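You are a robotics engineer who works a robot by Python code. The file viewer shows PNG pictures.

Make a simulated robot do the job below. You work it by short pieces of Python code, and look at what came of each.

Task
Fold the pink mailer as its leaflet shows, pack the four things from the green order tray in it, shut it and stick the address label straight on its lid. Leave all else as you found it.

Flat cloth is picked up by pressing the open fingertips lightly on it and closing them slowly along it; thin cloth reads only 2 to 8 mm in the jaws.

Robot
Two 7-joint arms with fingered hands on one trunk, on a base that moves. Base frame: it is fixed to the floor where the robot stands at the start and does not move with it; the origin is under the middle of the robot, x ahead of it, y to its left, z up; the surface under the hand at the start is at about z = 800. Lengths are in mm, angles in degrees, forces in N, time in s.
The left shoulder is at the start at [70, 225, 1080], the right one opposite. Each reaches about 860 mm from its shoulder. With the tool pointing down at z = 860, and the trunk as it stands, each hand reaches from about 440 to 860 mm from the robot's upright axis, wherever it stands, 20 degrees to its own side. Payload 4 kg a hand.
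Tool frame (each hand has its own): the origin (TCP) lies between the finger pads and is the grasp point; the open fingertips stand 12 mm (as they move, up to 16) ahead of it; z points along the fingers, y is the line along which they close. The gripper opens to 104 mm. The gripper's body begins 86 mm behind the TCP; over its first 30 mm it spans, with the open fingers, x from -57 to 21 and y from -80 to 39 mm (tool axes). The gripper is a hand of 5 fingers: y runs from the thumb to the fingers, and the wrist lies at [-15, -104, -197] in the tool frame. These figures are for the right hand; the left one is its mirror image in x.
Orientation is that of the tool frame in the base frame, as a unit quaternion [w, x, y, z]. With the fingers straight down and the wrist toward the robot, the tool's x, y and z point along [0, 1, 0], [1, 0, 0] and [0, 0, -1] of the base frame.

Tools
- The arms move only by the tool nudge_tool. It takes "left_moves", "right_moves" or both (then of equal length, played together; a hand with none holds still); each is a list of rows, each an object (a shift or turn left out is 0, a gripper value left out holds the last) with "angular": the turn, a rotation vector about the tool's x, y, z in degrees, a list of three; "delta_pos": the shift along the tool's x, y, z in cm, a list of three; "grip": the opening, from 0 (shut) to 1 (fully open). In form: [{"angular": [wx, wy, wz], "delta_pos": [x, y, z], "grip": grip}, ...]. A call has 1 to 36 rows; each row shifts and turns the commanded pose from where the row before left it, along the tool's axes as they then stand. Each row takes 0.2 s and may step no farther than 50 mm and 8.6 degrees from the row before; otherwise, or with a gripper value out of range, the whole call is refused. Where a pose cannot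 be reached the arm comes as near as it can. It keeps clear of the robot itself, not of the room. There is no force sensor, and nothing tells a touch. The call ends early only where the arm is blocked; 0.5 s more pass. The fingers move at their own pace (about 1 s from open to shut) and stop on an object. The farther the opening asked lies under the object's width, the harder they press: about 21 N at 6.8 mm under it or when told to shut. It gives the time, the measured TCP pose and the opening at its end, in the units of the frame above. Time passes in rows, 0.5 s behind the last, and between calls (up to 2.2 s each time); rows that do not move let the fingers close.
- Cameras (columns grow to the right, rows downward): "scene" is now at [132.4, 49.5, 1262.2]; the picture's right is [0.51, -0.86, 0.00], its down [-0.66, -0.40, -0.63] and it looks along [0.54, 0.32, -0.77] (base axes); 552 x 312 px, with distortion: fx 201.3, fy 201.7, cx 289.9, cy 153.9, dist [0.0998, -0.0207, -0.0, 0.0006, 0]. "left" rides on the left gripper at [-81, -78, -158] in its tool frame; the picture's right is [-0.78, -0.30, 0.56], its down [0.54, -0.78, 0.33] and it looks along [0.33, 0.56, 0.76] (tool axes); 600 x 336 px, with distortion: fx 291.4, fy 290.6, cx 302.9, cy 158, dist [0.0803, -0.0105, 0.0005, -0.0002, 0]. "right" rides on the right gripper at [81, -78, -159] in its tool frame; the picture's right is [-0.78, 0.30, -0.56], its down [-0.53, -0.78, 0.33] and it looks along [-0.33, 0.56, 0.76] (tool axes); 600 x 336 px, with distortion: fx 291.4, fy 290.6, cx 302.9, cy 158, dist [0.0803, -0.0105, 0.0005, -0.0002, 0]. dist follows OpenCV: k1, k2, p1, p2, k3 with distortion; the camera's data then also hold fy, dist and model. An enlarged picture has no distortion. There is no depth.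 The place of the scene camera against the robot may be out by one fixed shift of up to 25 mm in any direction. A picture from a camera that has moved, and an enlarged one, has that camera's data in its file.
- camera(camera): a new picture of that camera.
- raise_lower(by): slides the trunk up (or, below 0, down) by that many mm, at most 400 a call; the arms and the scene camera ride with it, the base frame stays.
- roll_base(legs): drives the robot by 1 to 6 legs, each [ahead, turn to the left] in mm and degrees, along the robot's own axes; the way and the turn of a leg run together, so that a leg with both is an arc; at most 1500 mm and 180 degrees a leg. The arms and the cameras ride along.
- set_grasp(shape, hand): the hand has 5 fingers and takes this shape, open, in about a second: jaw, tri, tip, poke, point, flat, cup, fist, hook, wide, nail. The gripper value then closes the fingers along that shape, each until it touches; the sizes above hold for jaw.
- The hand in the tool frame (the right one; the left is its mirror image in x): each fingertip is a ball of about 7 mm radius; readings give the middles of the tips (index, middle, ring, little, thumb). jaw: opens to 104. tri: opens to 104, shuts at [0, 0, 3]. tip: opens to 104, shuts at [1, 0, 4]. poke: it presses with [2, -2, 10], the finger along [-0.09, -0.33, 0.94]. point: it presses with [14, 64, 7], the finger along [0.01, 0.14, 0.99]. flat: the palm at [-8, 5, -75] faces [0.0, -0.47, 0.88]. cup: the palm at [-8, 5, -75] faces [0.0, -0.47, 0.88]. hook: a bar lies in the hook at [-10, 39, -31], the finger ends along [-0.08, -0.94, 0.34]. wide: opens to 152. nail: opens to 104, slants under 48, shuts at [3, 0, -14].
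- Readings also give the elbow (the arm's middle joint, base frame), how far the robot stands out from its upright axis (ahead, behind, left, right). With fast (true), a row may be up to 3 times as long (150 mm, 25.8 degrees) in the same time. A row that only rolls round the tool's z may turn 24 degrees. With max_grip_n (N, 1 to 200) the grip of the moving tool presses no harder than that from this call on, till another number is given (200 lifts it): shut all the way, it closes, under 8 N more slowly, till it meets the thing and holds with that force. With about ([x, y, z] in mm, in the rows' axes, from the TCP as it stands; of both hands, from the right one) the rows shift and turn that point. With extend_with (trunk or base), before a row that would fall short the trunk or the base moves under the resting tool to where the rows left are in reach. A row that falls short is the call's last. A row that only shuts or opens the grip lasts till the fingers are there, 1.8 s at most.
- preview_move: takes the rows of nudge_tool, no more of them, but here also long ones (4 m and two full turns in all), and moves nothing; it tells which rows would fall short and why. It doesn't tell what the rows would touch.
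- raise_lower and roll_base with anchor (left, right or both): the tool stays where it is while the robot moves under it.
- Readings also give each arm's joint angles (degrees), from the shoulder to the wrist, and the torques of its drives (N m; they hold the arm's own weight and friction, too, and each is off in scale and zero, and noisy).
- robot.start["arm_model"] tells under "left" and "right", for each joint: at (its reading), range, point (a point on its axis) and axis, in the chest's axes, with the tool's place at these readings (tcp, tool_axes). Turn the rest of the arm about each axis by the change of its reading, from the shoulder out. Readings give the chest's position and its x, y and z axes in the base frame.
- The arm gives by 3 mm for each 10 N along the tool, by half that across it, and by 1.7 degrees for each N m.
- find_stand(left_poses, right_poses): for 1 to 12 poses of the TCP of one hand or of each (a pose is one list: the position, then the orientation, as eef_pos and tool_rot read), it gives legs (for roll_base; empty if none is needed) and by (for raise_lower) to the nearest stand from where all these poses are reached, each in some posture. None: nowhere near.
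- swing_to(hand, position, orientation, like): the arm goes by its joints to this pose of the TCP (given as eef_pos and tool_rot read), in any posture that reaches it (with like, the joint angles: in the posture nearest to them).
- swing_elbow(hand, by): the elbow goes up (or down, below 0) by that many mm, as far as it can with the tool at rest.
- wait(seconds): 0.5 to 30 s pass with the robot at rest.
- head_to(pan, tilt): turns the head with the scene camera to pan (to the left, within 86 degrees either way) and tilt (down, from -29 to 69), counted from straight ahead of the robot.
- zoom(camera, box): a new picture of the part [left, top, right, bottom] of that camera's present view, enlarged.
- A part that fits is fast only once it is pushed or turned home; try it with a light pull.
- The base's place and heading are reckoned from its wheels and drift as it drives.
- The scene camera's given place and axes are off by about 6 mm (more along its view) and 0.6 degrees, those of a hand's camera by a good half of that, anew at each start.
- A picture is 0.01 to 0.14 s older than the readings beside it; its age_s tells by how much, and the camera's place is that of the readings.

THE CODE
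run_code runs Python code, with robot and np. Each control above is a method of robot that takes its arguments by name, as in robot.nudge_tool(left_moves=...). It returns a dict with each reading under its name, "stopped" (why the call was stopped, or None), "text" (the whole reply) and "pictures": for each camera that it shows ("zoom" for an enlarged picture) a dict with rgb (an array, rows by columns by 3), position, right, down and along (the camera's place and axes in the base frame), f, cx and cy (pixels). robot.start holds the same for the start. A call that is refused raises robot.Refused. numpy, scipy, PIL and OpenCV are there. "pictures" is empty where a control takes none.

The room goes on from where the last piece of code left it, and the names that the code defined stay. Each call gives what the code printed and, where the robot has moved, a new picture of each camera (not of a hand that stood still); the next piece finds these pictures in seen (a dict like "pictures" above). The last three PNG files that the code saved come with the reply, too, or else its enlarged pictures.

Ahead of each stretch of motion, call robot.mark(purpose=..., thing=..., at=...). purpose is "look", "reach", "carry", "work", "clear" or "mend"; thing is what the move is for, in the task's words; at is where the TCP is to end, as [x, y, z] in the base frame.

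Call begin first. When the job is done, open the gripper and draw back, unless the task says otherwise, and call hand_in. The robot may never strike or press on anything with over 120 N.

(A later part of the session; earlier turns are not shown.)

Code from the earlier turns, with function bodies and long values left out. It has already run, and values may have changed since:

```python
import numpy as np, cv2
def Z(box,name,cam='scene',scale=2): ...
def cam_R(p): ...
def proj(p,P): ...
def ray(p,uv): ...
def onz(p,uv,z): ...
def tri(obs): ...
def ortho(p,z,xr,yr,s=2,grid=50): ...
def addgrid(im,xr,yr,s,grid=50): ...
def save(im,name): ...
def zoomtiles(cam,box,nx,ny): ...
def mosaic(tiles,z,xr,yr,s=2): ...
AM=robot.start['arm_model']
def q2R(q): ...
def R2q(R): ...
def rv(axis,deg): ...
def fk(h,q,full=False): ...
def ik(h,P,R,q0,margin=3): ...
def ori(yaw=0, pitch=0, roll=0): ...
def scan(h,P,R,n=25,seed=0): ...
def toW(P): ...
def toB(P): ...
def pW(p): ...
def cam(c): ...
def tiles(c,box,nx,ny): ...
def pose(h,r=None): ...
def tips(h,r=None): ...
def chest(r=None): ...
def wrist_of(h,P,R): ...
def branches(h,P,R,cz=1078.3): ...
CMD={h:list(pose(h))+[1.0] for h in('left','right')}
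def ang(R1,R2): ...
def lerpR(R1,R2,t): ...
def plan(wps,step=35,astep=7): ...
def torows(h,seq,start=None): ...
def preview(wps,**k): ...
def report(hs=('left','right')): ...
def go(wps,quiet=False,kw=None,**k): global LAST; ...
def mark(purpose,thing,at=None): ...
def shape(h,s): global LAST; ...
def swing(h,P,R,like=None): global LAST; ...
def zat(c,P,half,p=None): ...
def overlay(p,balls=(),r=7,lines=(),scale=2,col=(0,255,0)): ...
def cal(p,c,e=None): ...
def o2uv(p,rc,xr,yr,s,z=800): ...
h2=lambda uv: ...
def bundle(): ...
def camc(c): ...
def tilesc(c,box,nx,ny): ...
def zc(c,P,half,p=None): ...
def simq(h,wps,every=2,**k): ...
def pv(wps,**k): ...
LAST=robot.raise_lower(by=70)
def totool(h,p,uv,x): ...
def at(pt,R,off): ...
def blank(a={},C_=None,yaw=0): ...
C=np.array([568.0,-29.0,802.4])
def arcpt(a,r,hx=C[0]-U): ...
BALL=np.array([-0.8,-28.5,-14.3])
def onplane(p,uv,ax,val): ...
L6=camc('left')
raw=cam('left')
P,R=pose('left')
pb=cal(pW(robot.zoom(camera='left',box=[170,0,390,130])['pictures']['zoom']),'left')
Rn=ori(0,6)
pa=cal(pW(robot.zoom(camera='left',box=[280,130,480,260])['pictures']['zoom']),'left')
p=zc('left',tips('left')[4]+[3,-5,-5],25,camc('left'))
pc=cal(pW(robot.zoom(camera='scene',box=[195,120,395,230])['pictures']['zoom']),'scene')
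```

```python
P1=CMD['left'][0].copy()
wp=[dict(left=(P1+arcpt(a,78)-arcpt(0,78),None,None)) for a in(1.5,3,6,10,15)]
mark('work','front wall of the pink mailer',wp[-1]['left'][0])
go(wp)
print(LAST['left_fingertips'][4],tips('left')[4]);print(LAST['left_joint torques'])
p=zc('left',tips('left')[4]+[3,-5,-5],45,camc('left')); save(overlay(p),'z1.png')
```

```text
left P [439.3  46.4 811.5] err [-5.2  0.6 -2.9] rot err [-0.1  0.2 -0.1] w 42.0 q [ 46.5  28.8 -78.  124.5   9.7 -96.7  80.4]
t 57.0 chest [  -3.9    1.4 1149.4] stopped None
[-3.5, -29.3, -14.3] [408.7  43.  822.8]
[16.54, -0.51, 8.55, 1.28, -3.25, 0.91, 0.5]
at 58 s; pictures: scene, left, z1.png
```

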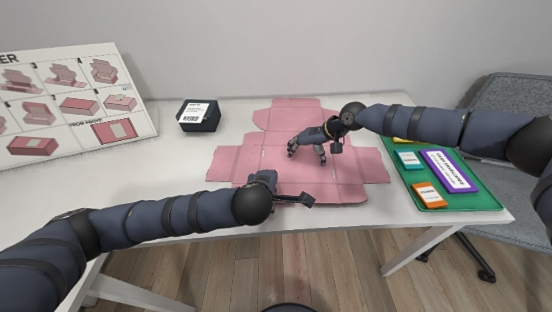

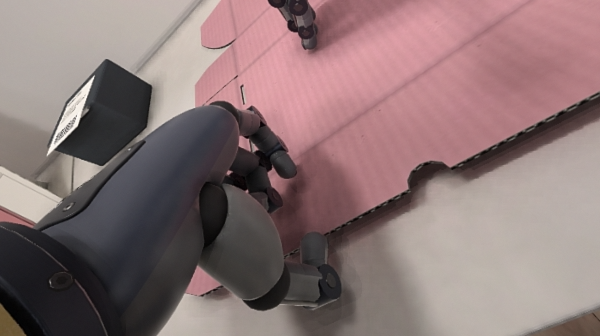

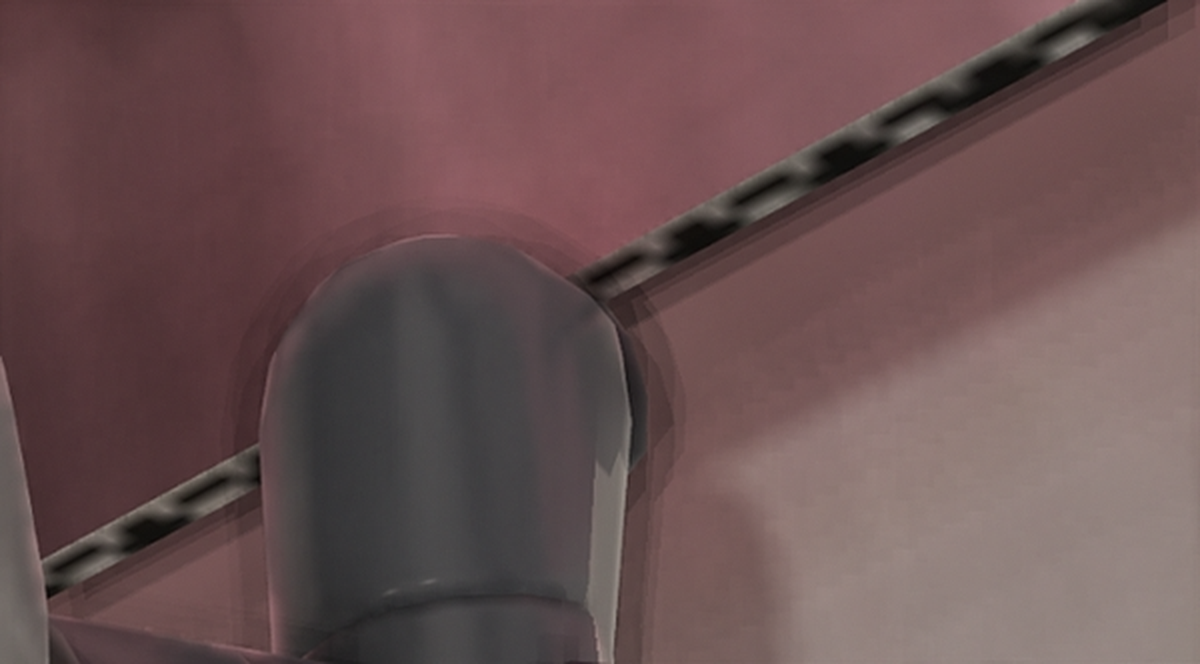

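```python
def axes(h,q):
    m=AM[h]; R=np.eye(3); t=np.zeros(3); out=[]
    for i in range(7):
        p=np.array(m['point'][i]); out.append((R@p+t,R@np.array(m['axis'][i])))
        Ri=rv(m['axis'][i],q[i]-m['at'][i]); t=R@(p-Ri@p)+t; R=R@Ri
    return out
def force(h,base,pt,r=None):
    r=r or LAST; q=np.array(r[h+'_joint angles']); d=np.array(r[h+'_joint torques'])-np.array(base)
    J=np.array([np.cross(a,(pt-chest(r)-p)/1000) for p,a in axes(h,q)]); w=np.array([1,1,1.3,1.5,4,4,4.])
    f=np.linalg.lstsq(J*w[:,None],d*w,rcond=None)[0]; return f,d-J@f
print(force('left',[11.2,-2.1,4.69,3.25,-0.93,0.13,0.17],tips('left')[4]))
pc=cal(pW(robot.zoom(camera='scene',box=[195,120,395,230])['pictures']['zoom']),'scene')
save(overlay(pc,tips('right'),lines=blank(dict(F=12),C+[3.5,1,0],-0.9).values()),'z3.png')
```

```text
(array([12.8, -2. ,  2.1]), array([ 0.4,  1.1, -0.2,  0.2,  0.1,  0.1,  0. ]))
at 60 s; pictures: z3.png
```

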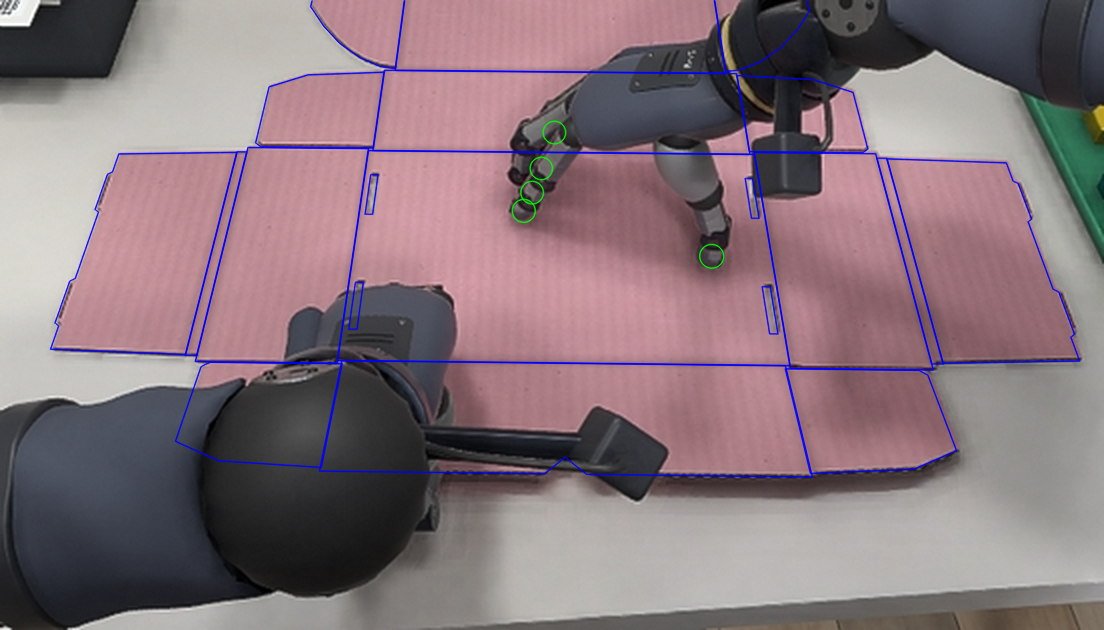

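```python
C=C+[3.5,1,0]; YAW=-0.9
HX=491.4
def cpt(a,r,y=45): return np.array([HX-r*np.cos(np.radians(a)),y,802+r*np.sin(np.radians(a))])
b=CMD['left'][0]+CMD['left'][1]@BALL; print(b,b+[5.5,0,-5.4]-cpt(0,0))
wp=[dict(left=(at(cpt(a,r)-[5.5,0,-5.4],Rn,BALL),None,None)) for a,r in[(21,74.5),(29,75),(38,75.5),(48,76),(58,76),(68,76),(75,76)]]
mark('work','front wall of the pink mailer',wp[-1]['left'][0])
go(wp)
print(LAST['left_fingertips'][4],tips('left')[4]);print(LAST['left_joint torques'])
p=zc('left',tips('left')[4]+[3,-5,-5],65,camc('left')); save(overlay(p),'z1.png')
def sview(a,box=[195,100,405,230],name='z3.png',balls=True):
    pc=cal(pW(robot.zoom(camera='scene',box=box)['pictures']['zoom']),'scene')
    save(overlay(pc,np.r_[tips('right'),tips('left')] if balls else (),lines=blank(a,C,YAW).values() if a is not None else ()),name); return pc
pc=sview(dict(F=75))
```

```text
[414.7  45.  825.7] [-71.2   0.   18.3]
left P [497.6  46.5 869.8] err [1.6 0.7 0.2] rot err [-0.3 -0.   0.3] w 41.9 q [ 54.5  26.9 -70.7 119.4  19.7 -97.   74.5]
t 62.3 chest [  -0.3   -0.3 1147.8] stopped None
[-1.4, -29.1, -14.9] [467.1  45.  881.6]
[13.6, -2.05, 5.35, 3.11, -0.85, 0.31, 0.25]
at 64 s; pictures: scene, left, z1.png, z3.png
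```

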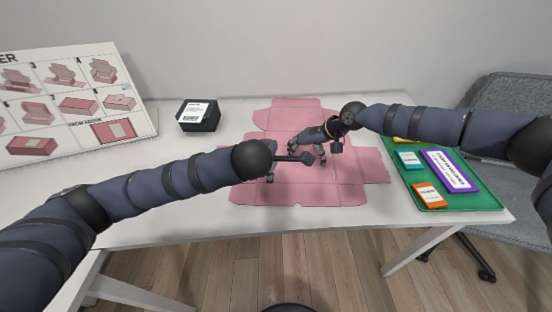

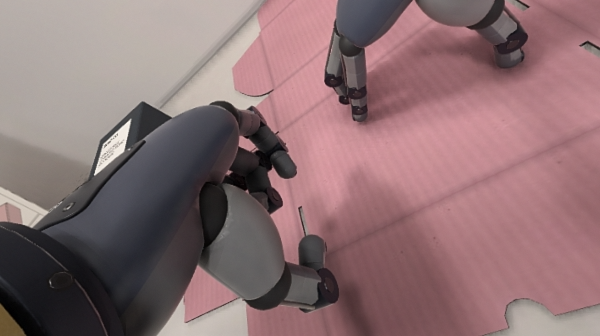

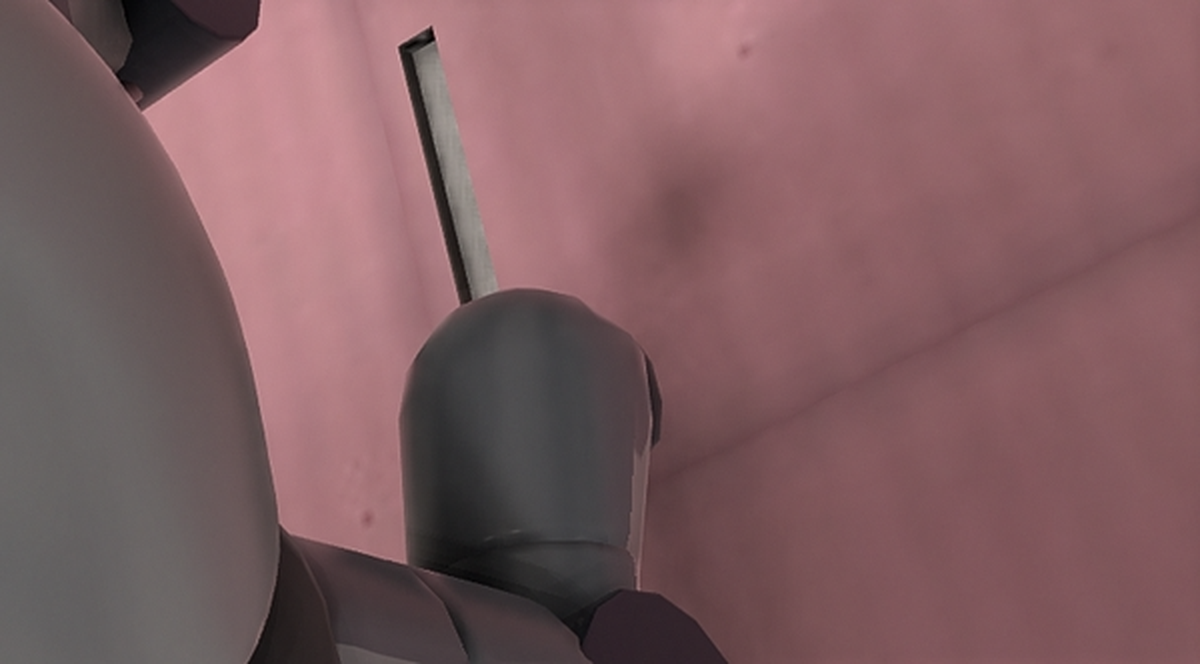

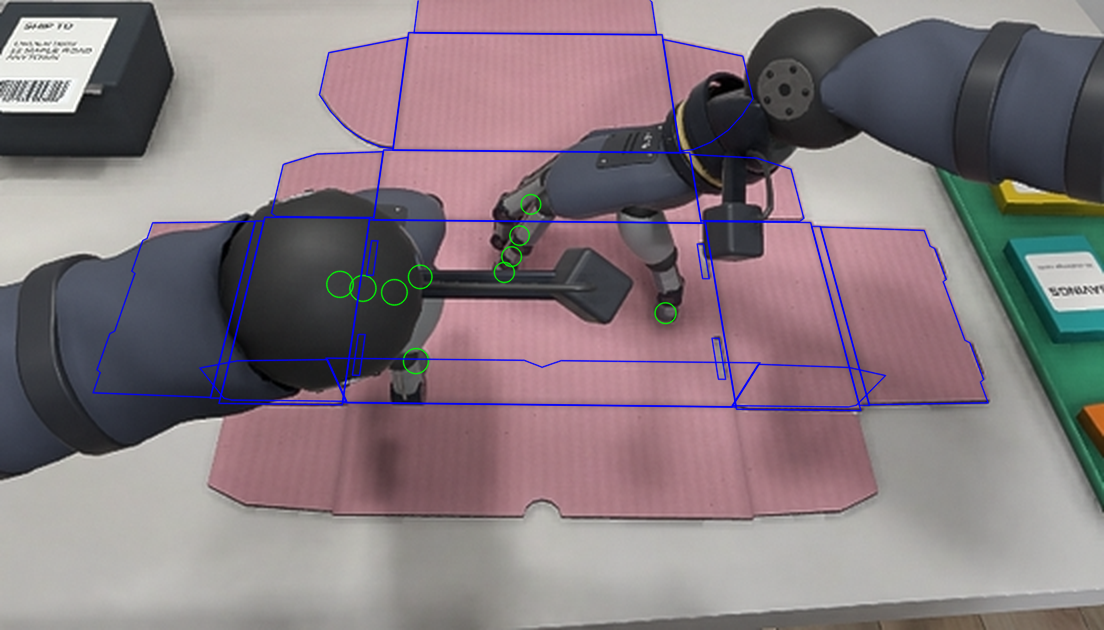

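```python
BALL=np.array([-1.4,-29.1,-14.9]); KT=np.array([-1.4,-24.2,-8.9])
def kpose(a,r,th,y=45,dz=0): R=ori(0,th); return (at(cpt(a,r,y)+[0,0,dz],R,KT),R,None)
pre=[dict(left=(at((425,45,850),ori(0,6),BALL),ori(0,6),None),right=((580,-62,807),ori(70,-0.3),None)),dict(left=(at((401,45,817),ori(0,6),BALL),None,None)),dict(left=(at((402,45,806),ori(0,6),BALL),None,None),n=2),dict(left=kpose(0,73.5,6,dz=-1.5),n=3),dict(n=1)]
sched=[(1,73.5,13),(3.5,73.5,20),(6.5,73.5,27),(10,73.5,34),(14,73.5,41),(19,73.5,46),(26,74,48),(35,74.5,46),(45,75,42),(56,75.5,37),(68,76,31),(80,76,25),(92,76,19),(103,76,14),(112,76,10),(118,76,8)]
wp=pre+[dict(left=kpose(*s)) for s in sched]
pv(wp); simq('left',wp,3)
pc=sview(dict(F=0),balls=False)
```

```text
26 rows; every row is in reach
0 [475.8  46.1 853.9] [ 52.2  27.7 -72.7 122.5  17.  -98.   76.5] e0 elb [311.1 360.8 968.2]
3 [431.5  46.4 805.2] [ 45.7  29.  -79.2 125.7   8.  -97.4  81.5] e0 elb [285.5 367.5 942.6]
6 [436.   46.4 794.2] [ 45.1  29.2 -79.8 123.9   7.1 -95.3  81.7] e0 elb [283.1 368.3 940.6]
9 [442.9  46.4 794.2] [ 45.6  29.1 -79.4 122.8   7.7 -94.4  81.2] e0 elb [284.9 367.9 942.2]
12 [444.   46.4 813.4] [ 42.9  29.9 -90.  126.3 -21.2 -95.9  87.7] e0 elb [271.2 371.7 931.3]
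15 [445.1  46.4 837.2] [ 41.6  29.4 -98.9 123.5 -45.8 -98.2  92.7] e0 elb [264.7 369.2 923.8]
18 [462.3  46.4 864.6] [ 45.2  29.7 -93.7 127.2 -35.9 -97.9  88.3] e0 elb [279.2 370.9 938.5]
21 [503.9  46.4 879. ] [ 51.9  29.1 -79.4 124.9  -4.9 -94.5  80.4] e0 elb [306.2 367.9 967.2]
24 [545.2  46.4 867.9] [ 56.2  26.5 -71.1 112.3  17.1 -89.9  72.3] e0 elb [325.6 354.9 984.6]
25 [552.3  46.4 863.7] [ 56.7  25.9 -70.4 109.7  19.5 -88.9  71. ] e0 elb [328.1 351.8 986.1]
at 68 s; pictures: scene, z3.png
```

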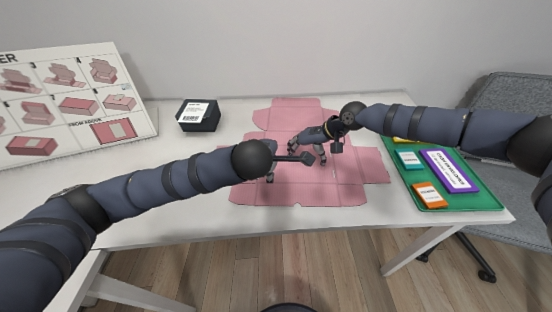

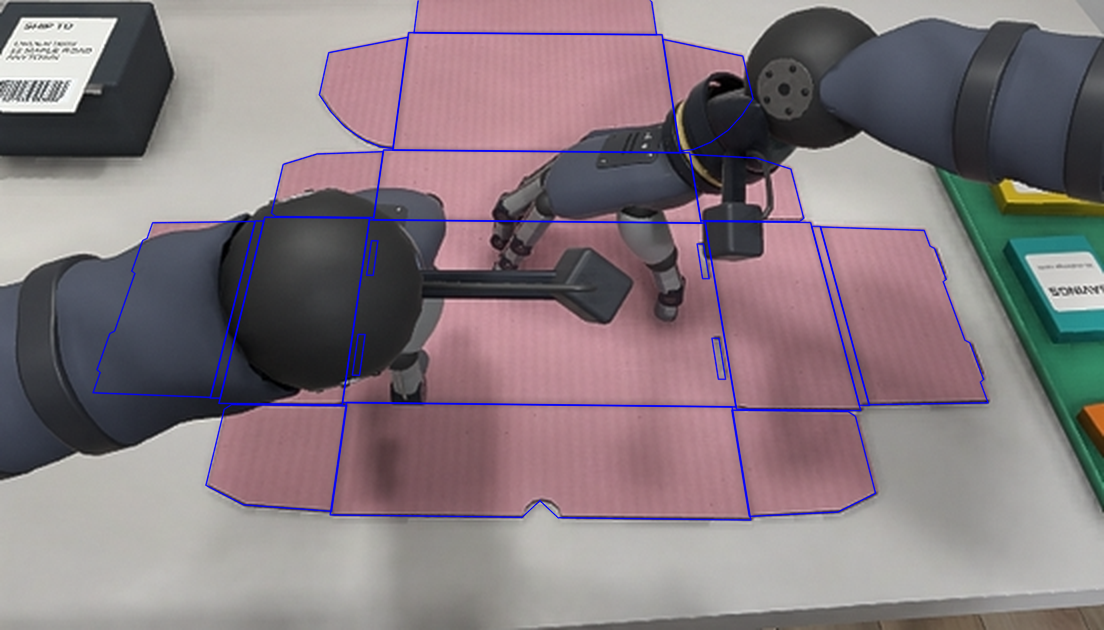

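```python
wp=pre+[dict(left=kpose(*s)) for s in sched[:9]]
mark('mend','front wall of the pink mailer',wp[-1]['left'][0])
go(wp)
print(LAST['left_fingertips'][4],tips('left')[4]);print(LAST['left_joint torques'])
p=zc('left',tips('left')[4]+[3,-5,-5],65,camc('left')); save(overlay(p),'z1.png')
pc=sview(dict(F=45))
```

```text
left P [461.5  47.3 864.4] err [-0.8  0.9 -0.2] rot err [ 0.2  0.2 -0.1] w 42.1 q [ 44.7  29.7 -93.2 126.9 -36.  -97.4  88. ]
right P [581.9 -61.1 812.8] err [1.9 0.9 5.8] rot err [ 1.3 -0.9  0.1] w 97.1 q [  81.6   32.1 -102.4   81.4  104.4  -37.2  -30.8]
t 72.7 chest [  -0.1   -0.6 1148.3] stopped None
[-1.4, -29.1, -14.9] [429.9  46.  856.1]
[10.4, -1.25, 4.3, 4.29, -1.03, 0.07, 0.12]
at 74 s; pictures: scene, right, left, z1.png, z3.png
```

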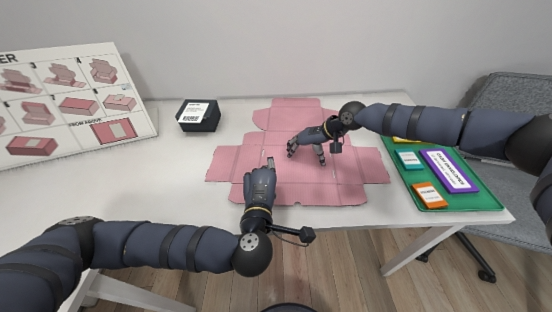

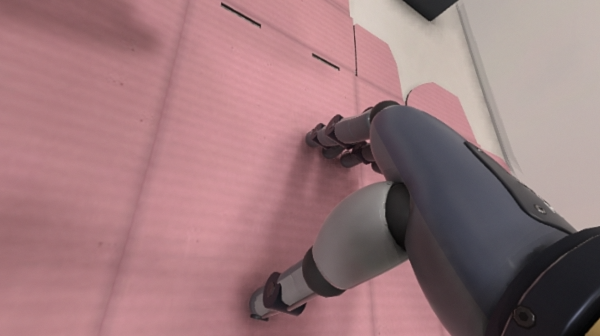

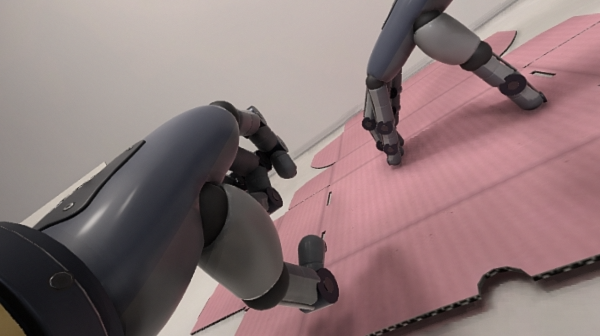

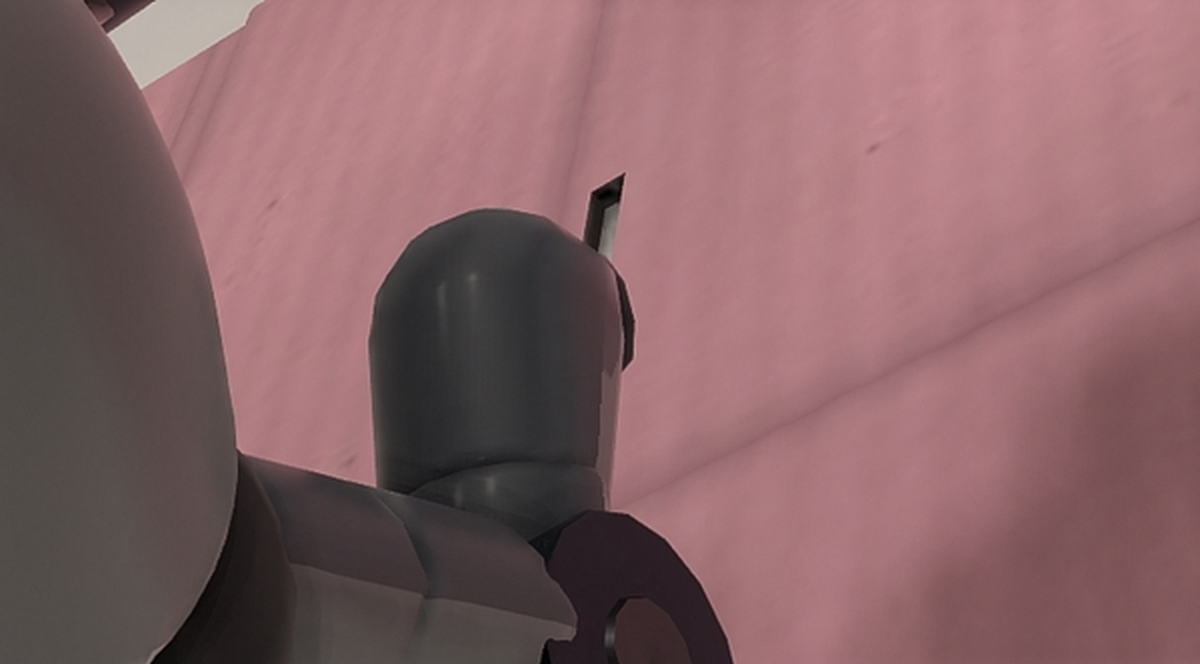

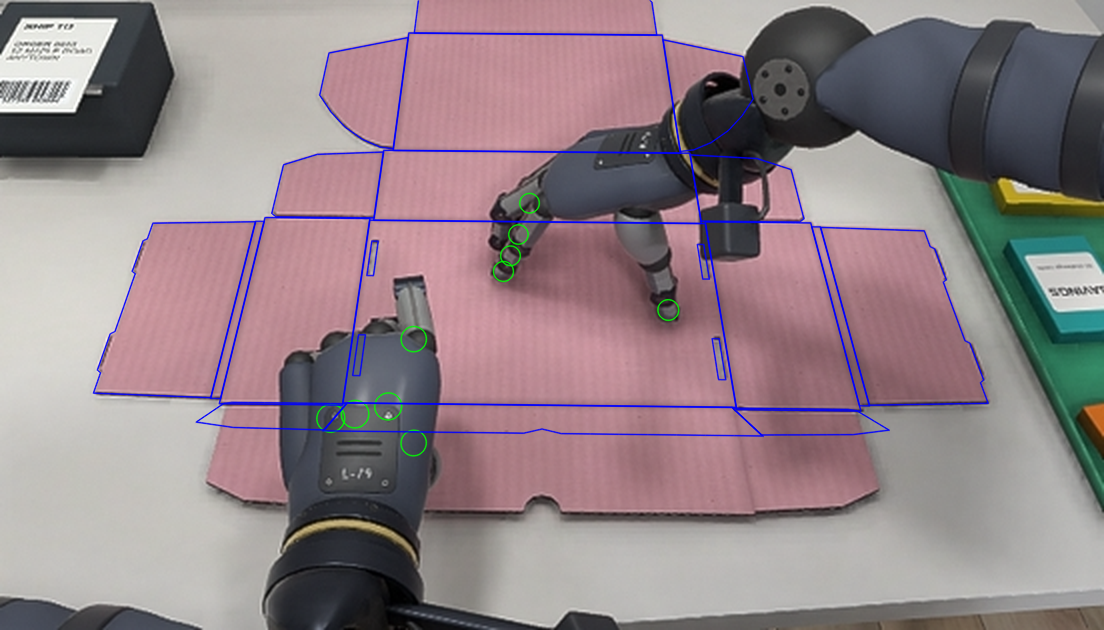

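```python
pa=cal(pW(robot.zoom(camera='left',box=[400,200,600,336])['pictures']['zoom']),'left')
save(overlay(pa,lines=list(blank(dict(F=0),C,YAW).values())+[blank(dict(F=a),C,YAW)['F'] for a in(3,6)]),'z1.png')
pb=cal(pW(robot.zoom(camera='scene',box=[290,175,380,220])['pictures']['zoom']),'scene')
save(overlay(pb,lines=list(blank(dict(F=0),C,YAW).values())+[blank(dict(F=a),C,YAW)['F'] for a in(3,6)]),'z2.png')
print(LAST['right_fingertips'],tips('right'))
```

```text
[[6.3, 58.4, 2.9], [-9.8, 58.9, 3.6], [-28.0, 59.4, -0.1], [-43.0, 56.8, -19.0], [-0.1, -58.7, 1.7]] [[ 595.9   -4.   811.1]
 [ 611.3   -9.   810.6]
 [ 628.5  -14.8  814.4]
 [ 641.4  -22.7  833.4]
 [ 562.  -116.2  809.8]]
at 74 s; pictures: z1.png, z2.png
```

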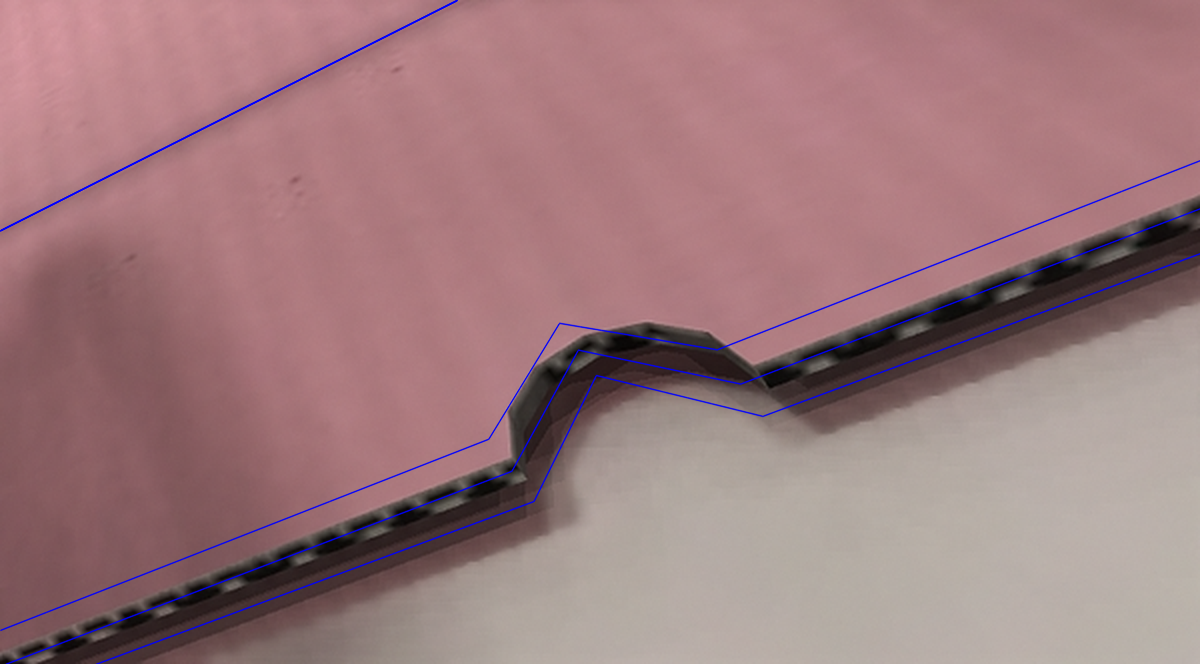

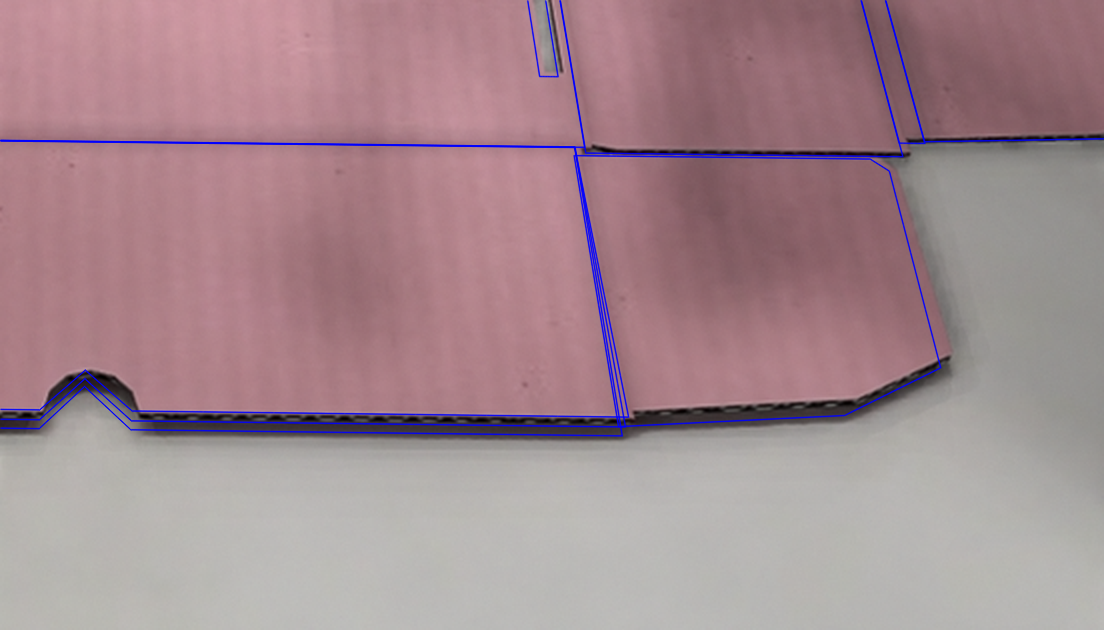

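```python
HX=492.0; KT=np.array([-1.4,-21.5,-14.1])
pre=[dict(left=(at((402,45,830),ori(0,18),BALL),ori(0,18),None)),dict(left=(at((399,45,812),ori(0,8),BALL),ori(0,8),None)),dict(left=(at((402,45,806.3),ori(0,6),BALL),ori(0,6),None),n=2),dict(left=kpose(3.3,73.5,6),n=2),dict(n=1)]
sched=[(5,73.5,13),(8,73.5,20),(12,73.5,27),(17,73.5,33),(24,73.5,36),(33,73.5,35),(44,73,31),(56,72,26),(68,71,20),(80,70,14),(92,70,8),(103,70,3),(112,70,0),(120,70,-2)]
wp=pre+[dict(left=kpose(*s)) for s in sched[:8]]
mark('work','front wall of the pink mailer',wp[-1]['left'][0])
go(wp)
print(LAST['left_fingertips'][4],tips('left')[4]);print(LAST['left_joint torques'])
p=zc('left',tips('left')[4]+[3,-5,-5],65,camc('left')); save(overlay(p),'z1.png')
pc=sview(dict(F=56))
```

```text
left P [475.5  45.7 858.2] err [-1.7 -0.7 -0.2] rot err [ 0.1 -0.1 -0.2] w 41.3 q [ 46.6  29.2 -82.  127.  -12.3 -95.8  81.4]
t 78.1 chest [  -0.6   -0.5 1147.4] stopped None
[-0.8, -27.5, -15.2] [444.2  45.  859.7]
[12.94, -0.83, 5.39, 3.06, -1.65, 0.25, 0.23]
at 78 s; pictures: scene, left, z1.png, z3.png
```

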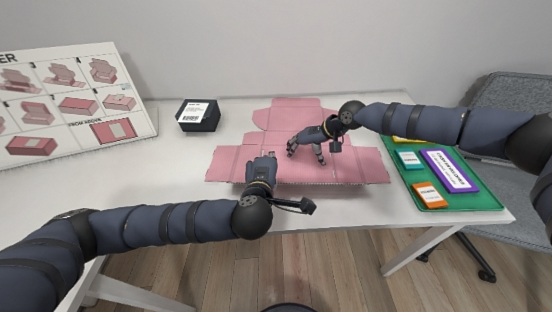

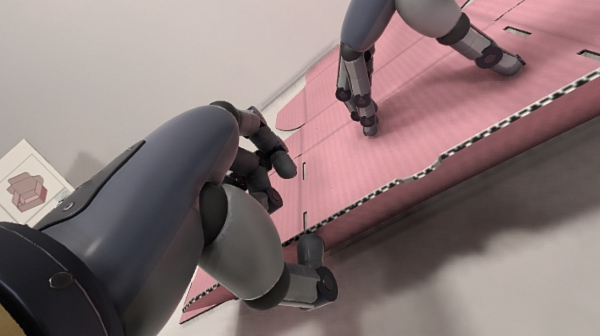

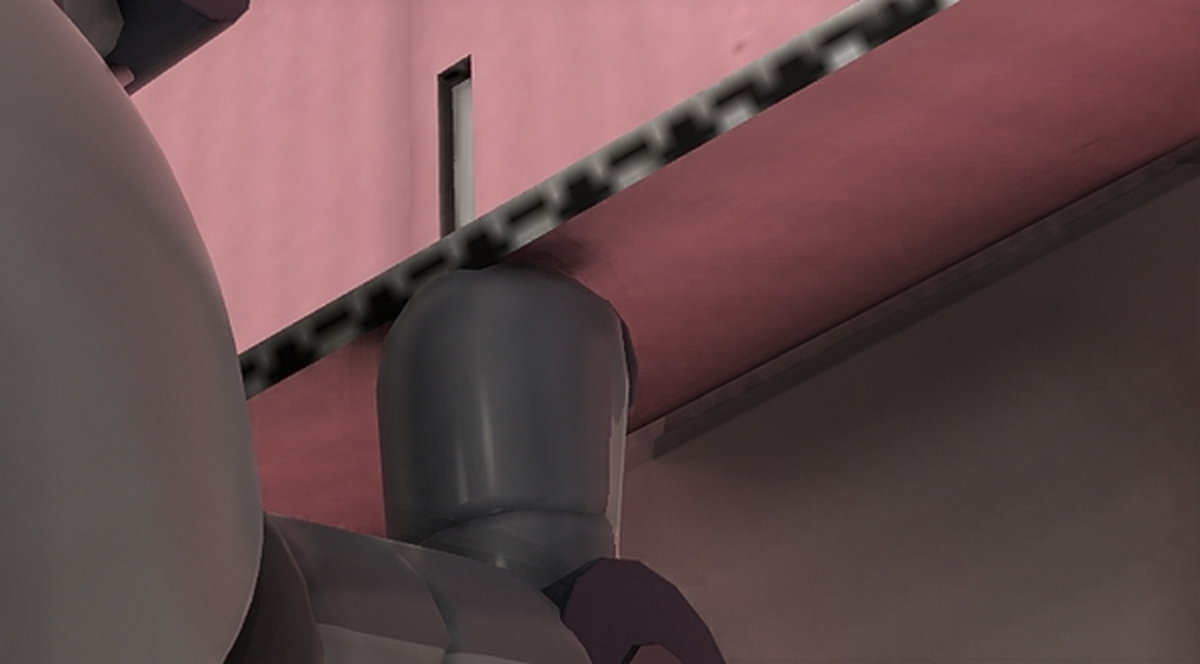

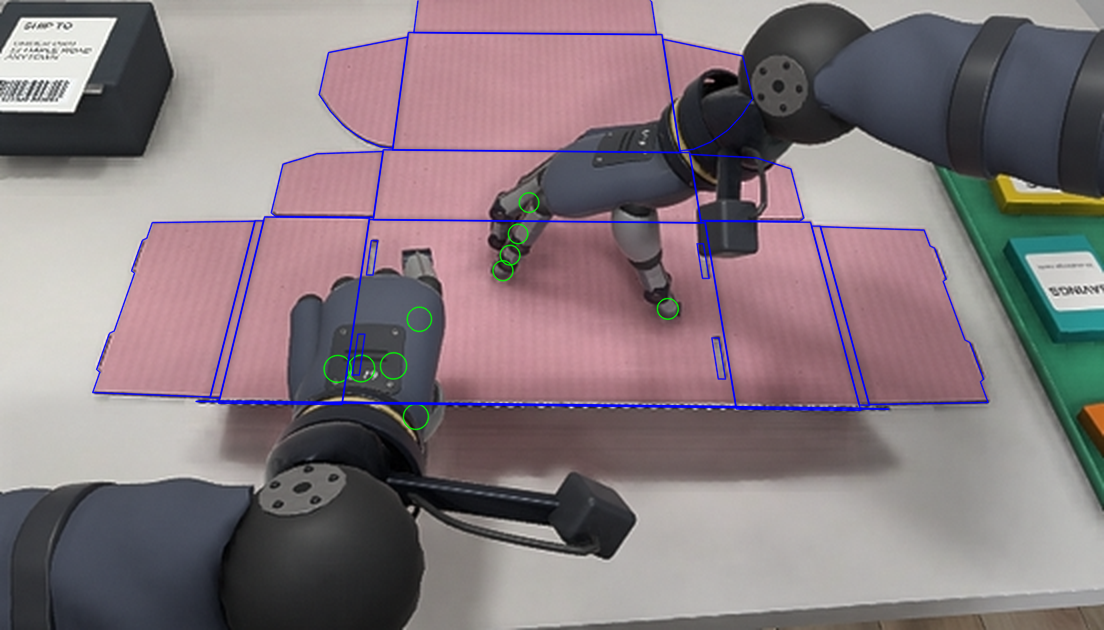

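```python
wp=[dict(left=kpose(*s)) for s in sched[8:]]
mark('work','front wall of the pink mailer',wp[-1]['left'][0])
go(wp)
print(LAST['left_joint torques']); tq120=LAST['left_joint torques']
pc=sview(dict(F=120),name='z1.png')
wp=[dict(left=kpose(104,71,0)),dict(left=kpose(88,73,3)),dict(left=kpose(72,78,6))]
mark('clear','front wall of the pink mailer',wp[-1]['left'][0])
go(wp)
print(LAST['left_joint torques'])
pc=sview(dict(F=90))
```

```text
left P [546.6  45.8 848.2] err [-1.3 -0.6  0.4] rot err [-0.3  0.1  0.1] w 41.7 q [ 56.   23.6 -66.8 103.7  28.6 -90.4  66.1]
t 79.8 chest [  -2.9    0.1 1150.7] stopped None
[15.84, -0.8, 6.18, 2.59, -1.18, 0.44, 0.25]
left P [491.5  45.9 863.3] err [ 0.7 -0.5 -1.1] rot err [-0.3 -0.   0.1] w 41.7 q [ 52.9  27.1 -70.8 120.1  18.2 -96.9  74.6]
t 80.9 chest [  -2.6    0.2 1150.6] stopped None
[14.5, -2.43, 5.47, 2.58, -0.83, 0.24, 0.19]
at 81 s; pictures: scene, left, z1.png, z3.png
```

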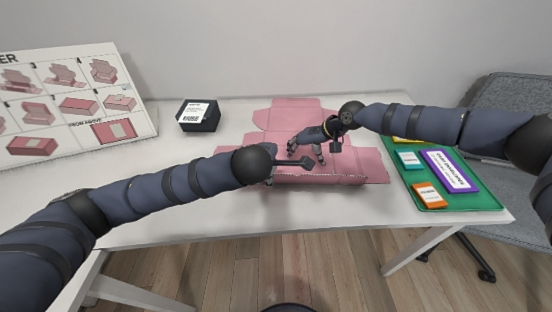

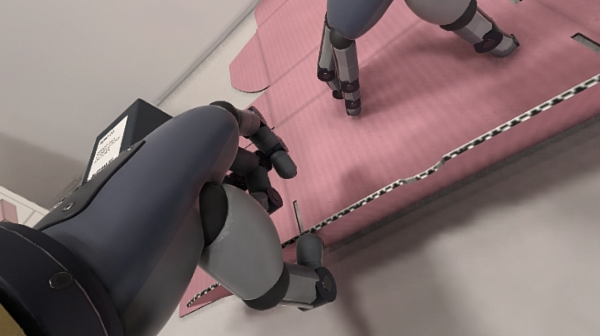

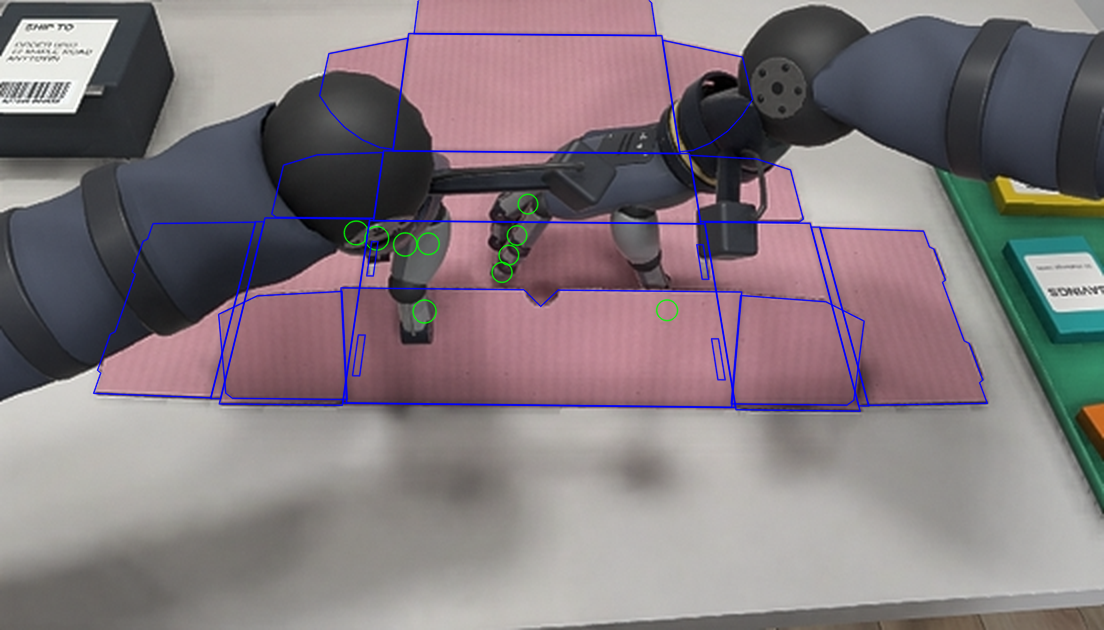

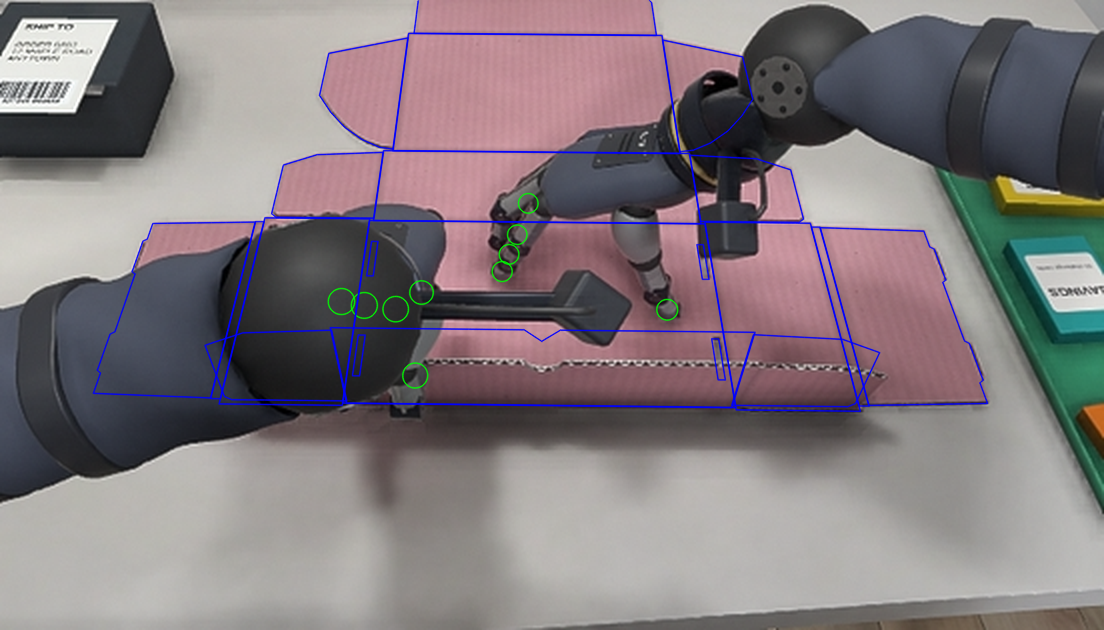

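```python
wp=[dict(left=kpose(62,74,8)),dict(left=kpose(52,74,10))]
go(wp)
pc=sview(dict(F=70))
pa=cal(pW(robot.zoom(camera='left',box=[280,60,600,280])['pictures']['zoom']),'left')
save(overlay(pa,lines=[blank(dict(F=a),C,YAW)['F'] for a in(55,65,75)]),'z1.png')
```

```text
left P [470.1  46.3 849.7] err [ 0.  -0.1 -0.5] rot err [ 0.1 -0.   0.1] w 41.9 q [ 49.7  28.  -74.8 124.3   9.9 -97.8  77.8]
t 82.0 chest [  -0.5   -0.2 1150.2] stopped None
at 82 s; pictures: scene, left, z3.png, z1.png
```

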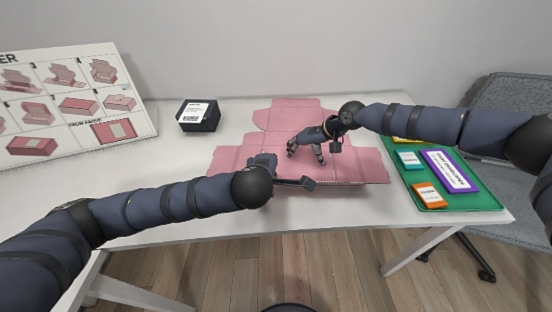

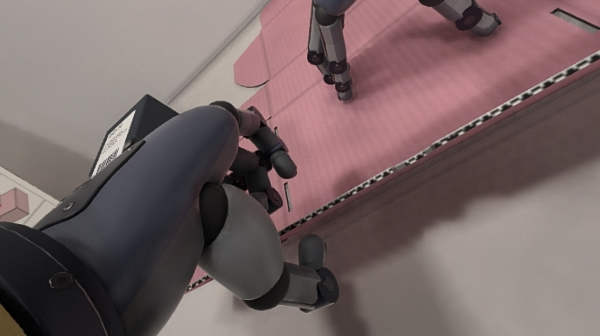

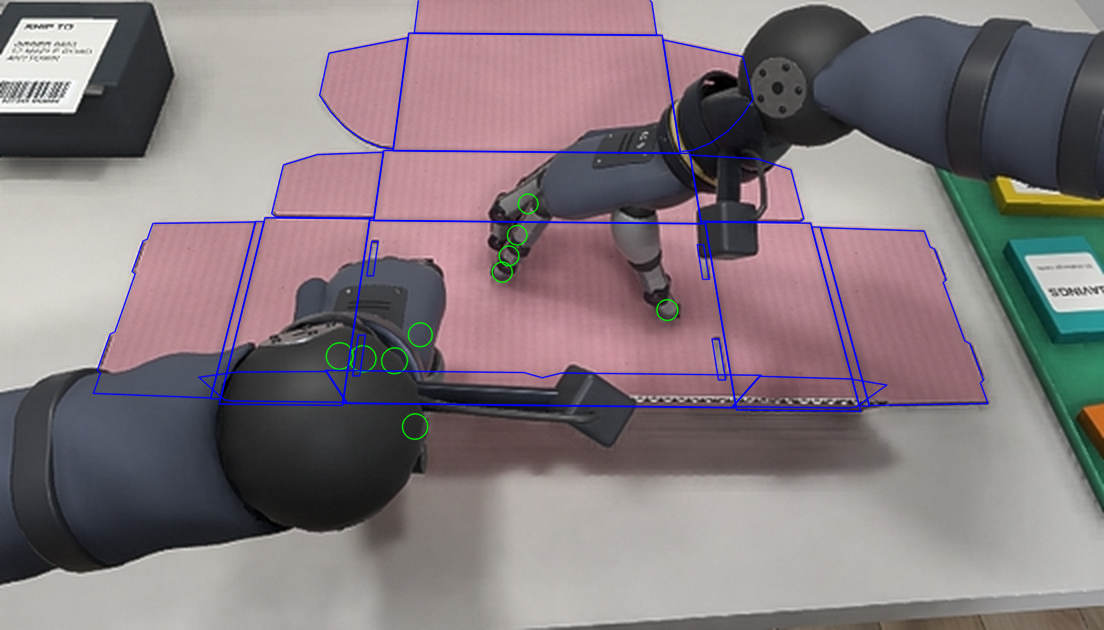

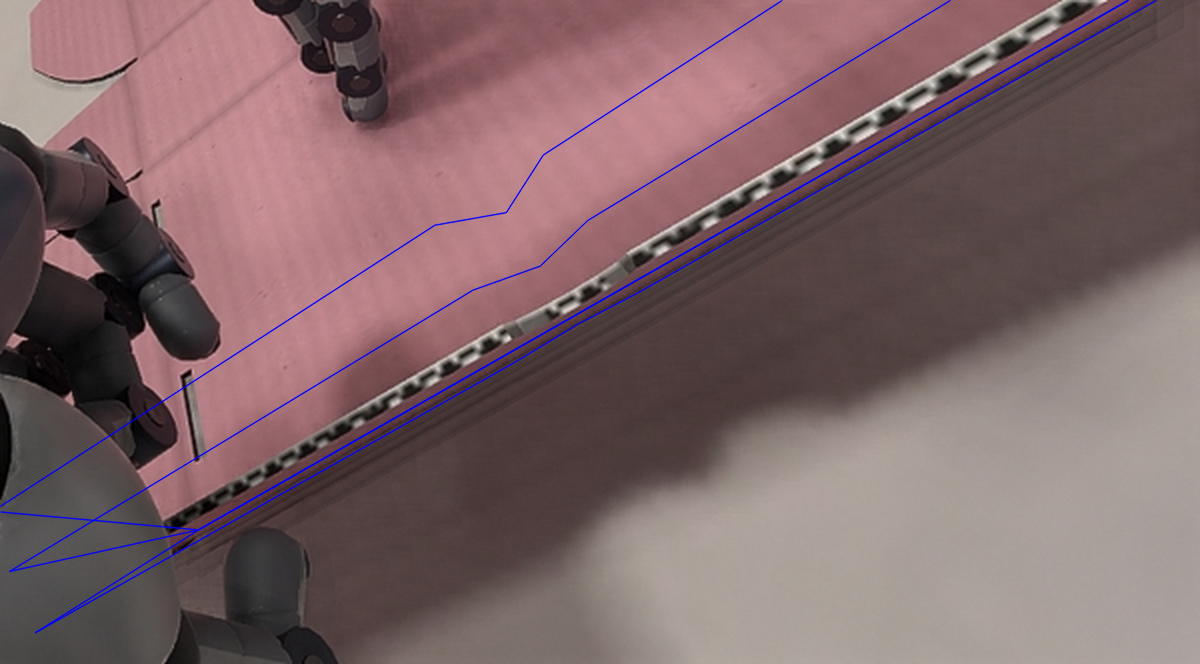

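```python
def bpose(a,r,th,y=45):
    R=ori(0,th); n=np.array([-np.sin(np.radians(a)),0,-np.cos(np.radians(a))])
    return (at(cpt(a,r,y)+10.3*n,R,BALL),R,None)
Rr=ori(82,0.3)
mark('reach','base of the pink mailer',(612,-72,809))
go([dict(right=((584,-63,820),None,None)),dict(right=((610,-72,820),Rr,None)),dict(right=((612,-72,808.5),Rr,None),n=2)])
print(tips('right'))
wp=[dict(left=bpose(*s)) for s in[(62,72,10),(80,71,8),(100,70,5),(118,68,2),(134,66,0),(149,64,0),(162,62,0),(171,61,0),(175,61,0)]]
mark('work','front wall of the pink mailer',wp[-1]['left'][0])
go(wp)
print(LAST['left_joint torques'],tips('left')[4])
pc=sview(dict(F=173))
```

```text
right P [611.3 -70.9 812.9] err [-0.7  1.1  4.4] rot err [ 0.7 -0.4  0.1] w 100.0 q [ 77.   26.5 -93.2  64.4 115.3 -51.8 -57.6]
t 83.3 chest [  -0.8   -0.4 1150.4] stopped None
[[ 613.1  -12.1  811. ]
 [ 630.5  -13.6  809.9]
 [ 647.2  -15.9  814.2]
 [ 661.6  -20.8  833.1]
 [ 603.4 -129.   810.2]]
left P [570.6  42.6 830.6] err [-10.4  -3.8  27.9] rot err [-0.4  0.6 -0.5] w 44.1 q [ 56.3  22.1 -68.5  96.2  27.5 -83.4  64.3]
t 85.6 chest [ -11.7    1.2 1150. ] stopped None
[2.36, 5.28, -1.95, -9.53, -2.67, 1.48, 0.32] [539.3  43.5 846.3]
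at 86 s; pictures: scene, right, left, z3.png
```

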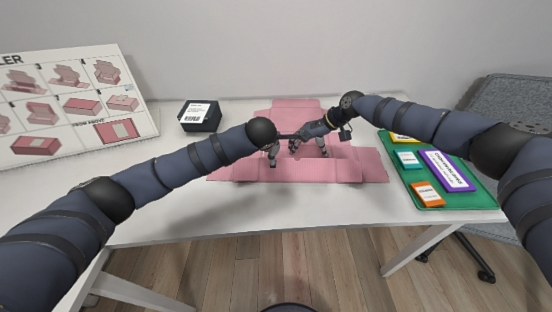

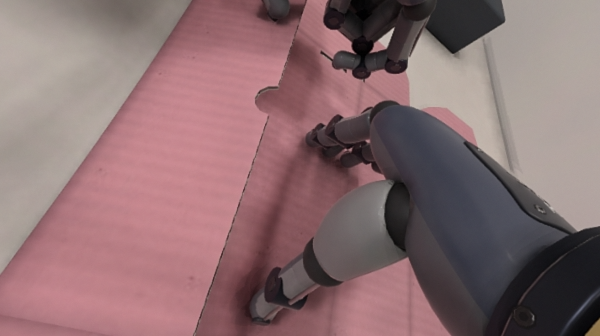

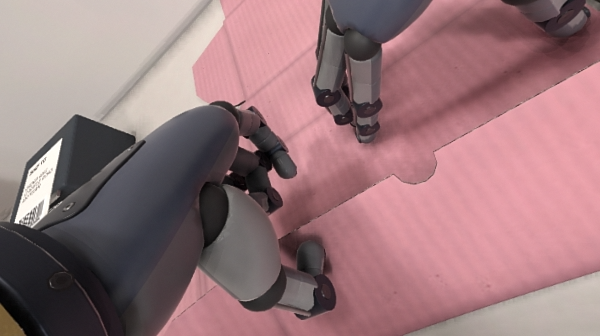

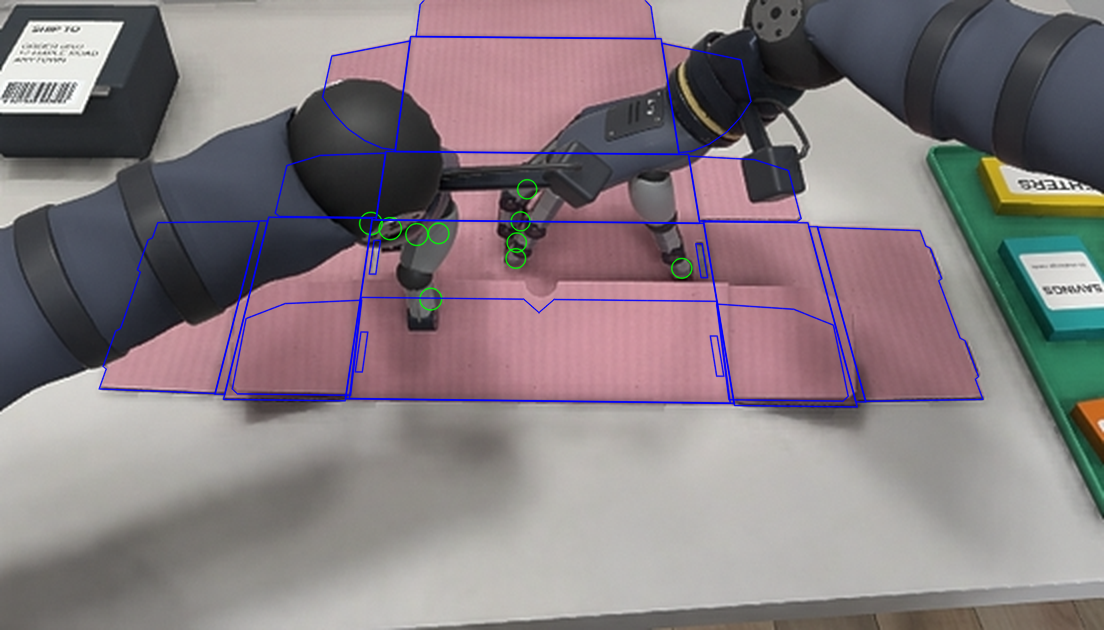

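```python
print(force('left',[15.8,-1.5,6,2.6,-1.1,0.3,0.25],tips('left')[4]))
wp=[dict(left=bpose(*s)) for s in[(150,64,0),(132,66,0),(112,69,2),(92,71,5),(72,73,8),(60,76,8)]]
mark('clear','front wall of the pink mailer',wp[-1]['left'][0])
go(wp)
pc=sview(dict(F=75))
```

```text
(array([ 28.7,  -5.8, -44.1]), array([-0.9,  1.3,  0.3,  0.6, -0. ,  0.2, -0.1]))
left P [474.7  47.2 853.2] err [-1.2  0.8  1.2] rot err [ 0.2 -0.3 -0.1] w 41.4 q [ 51.1  27.8 -73.5 123.   13.4 -97.6  76.7]
t 87.2 chest [  -1.2    0.4 1148.8] stopped None
at 87 s; pictures: scene, right, left, z3.png
```

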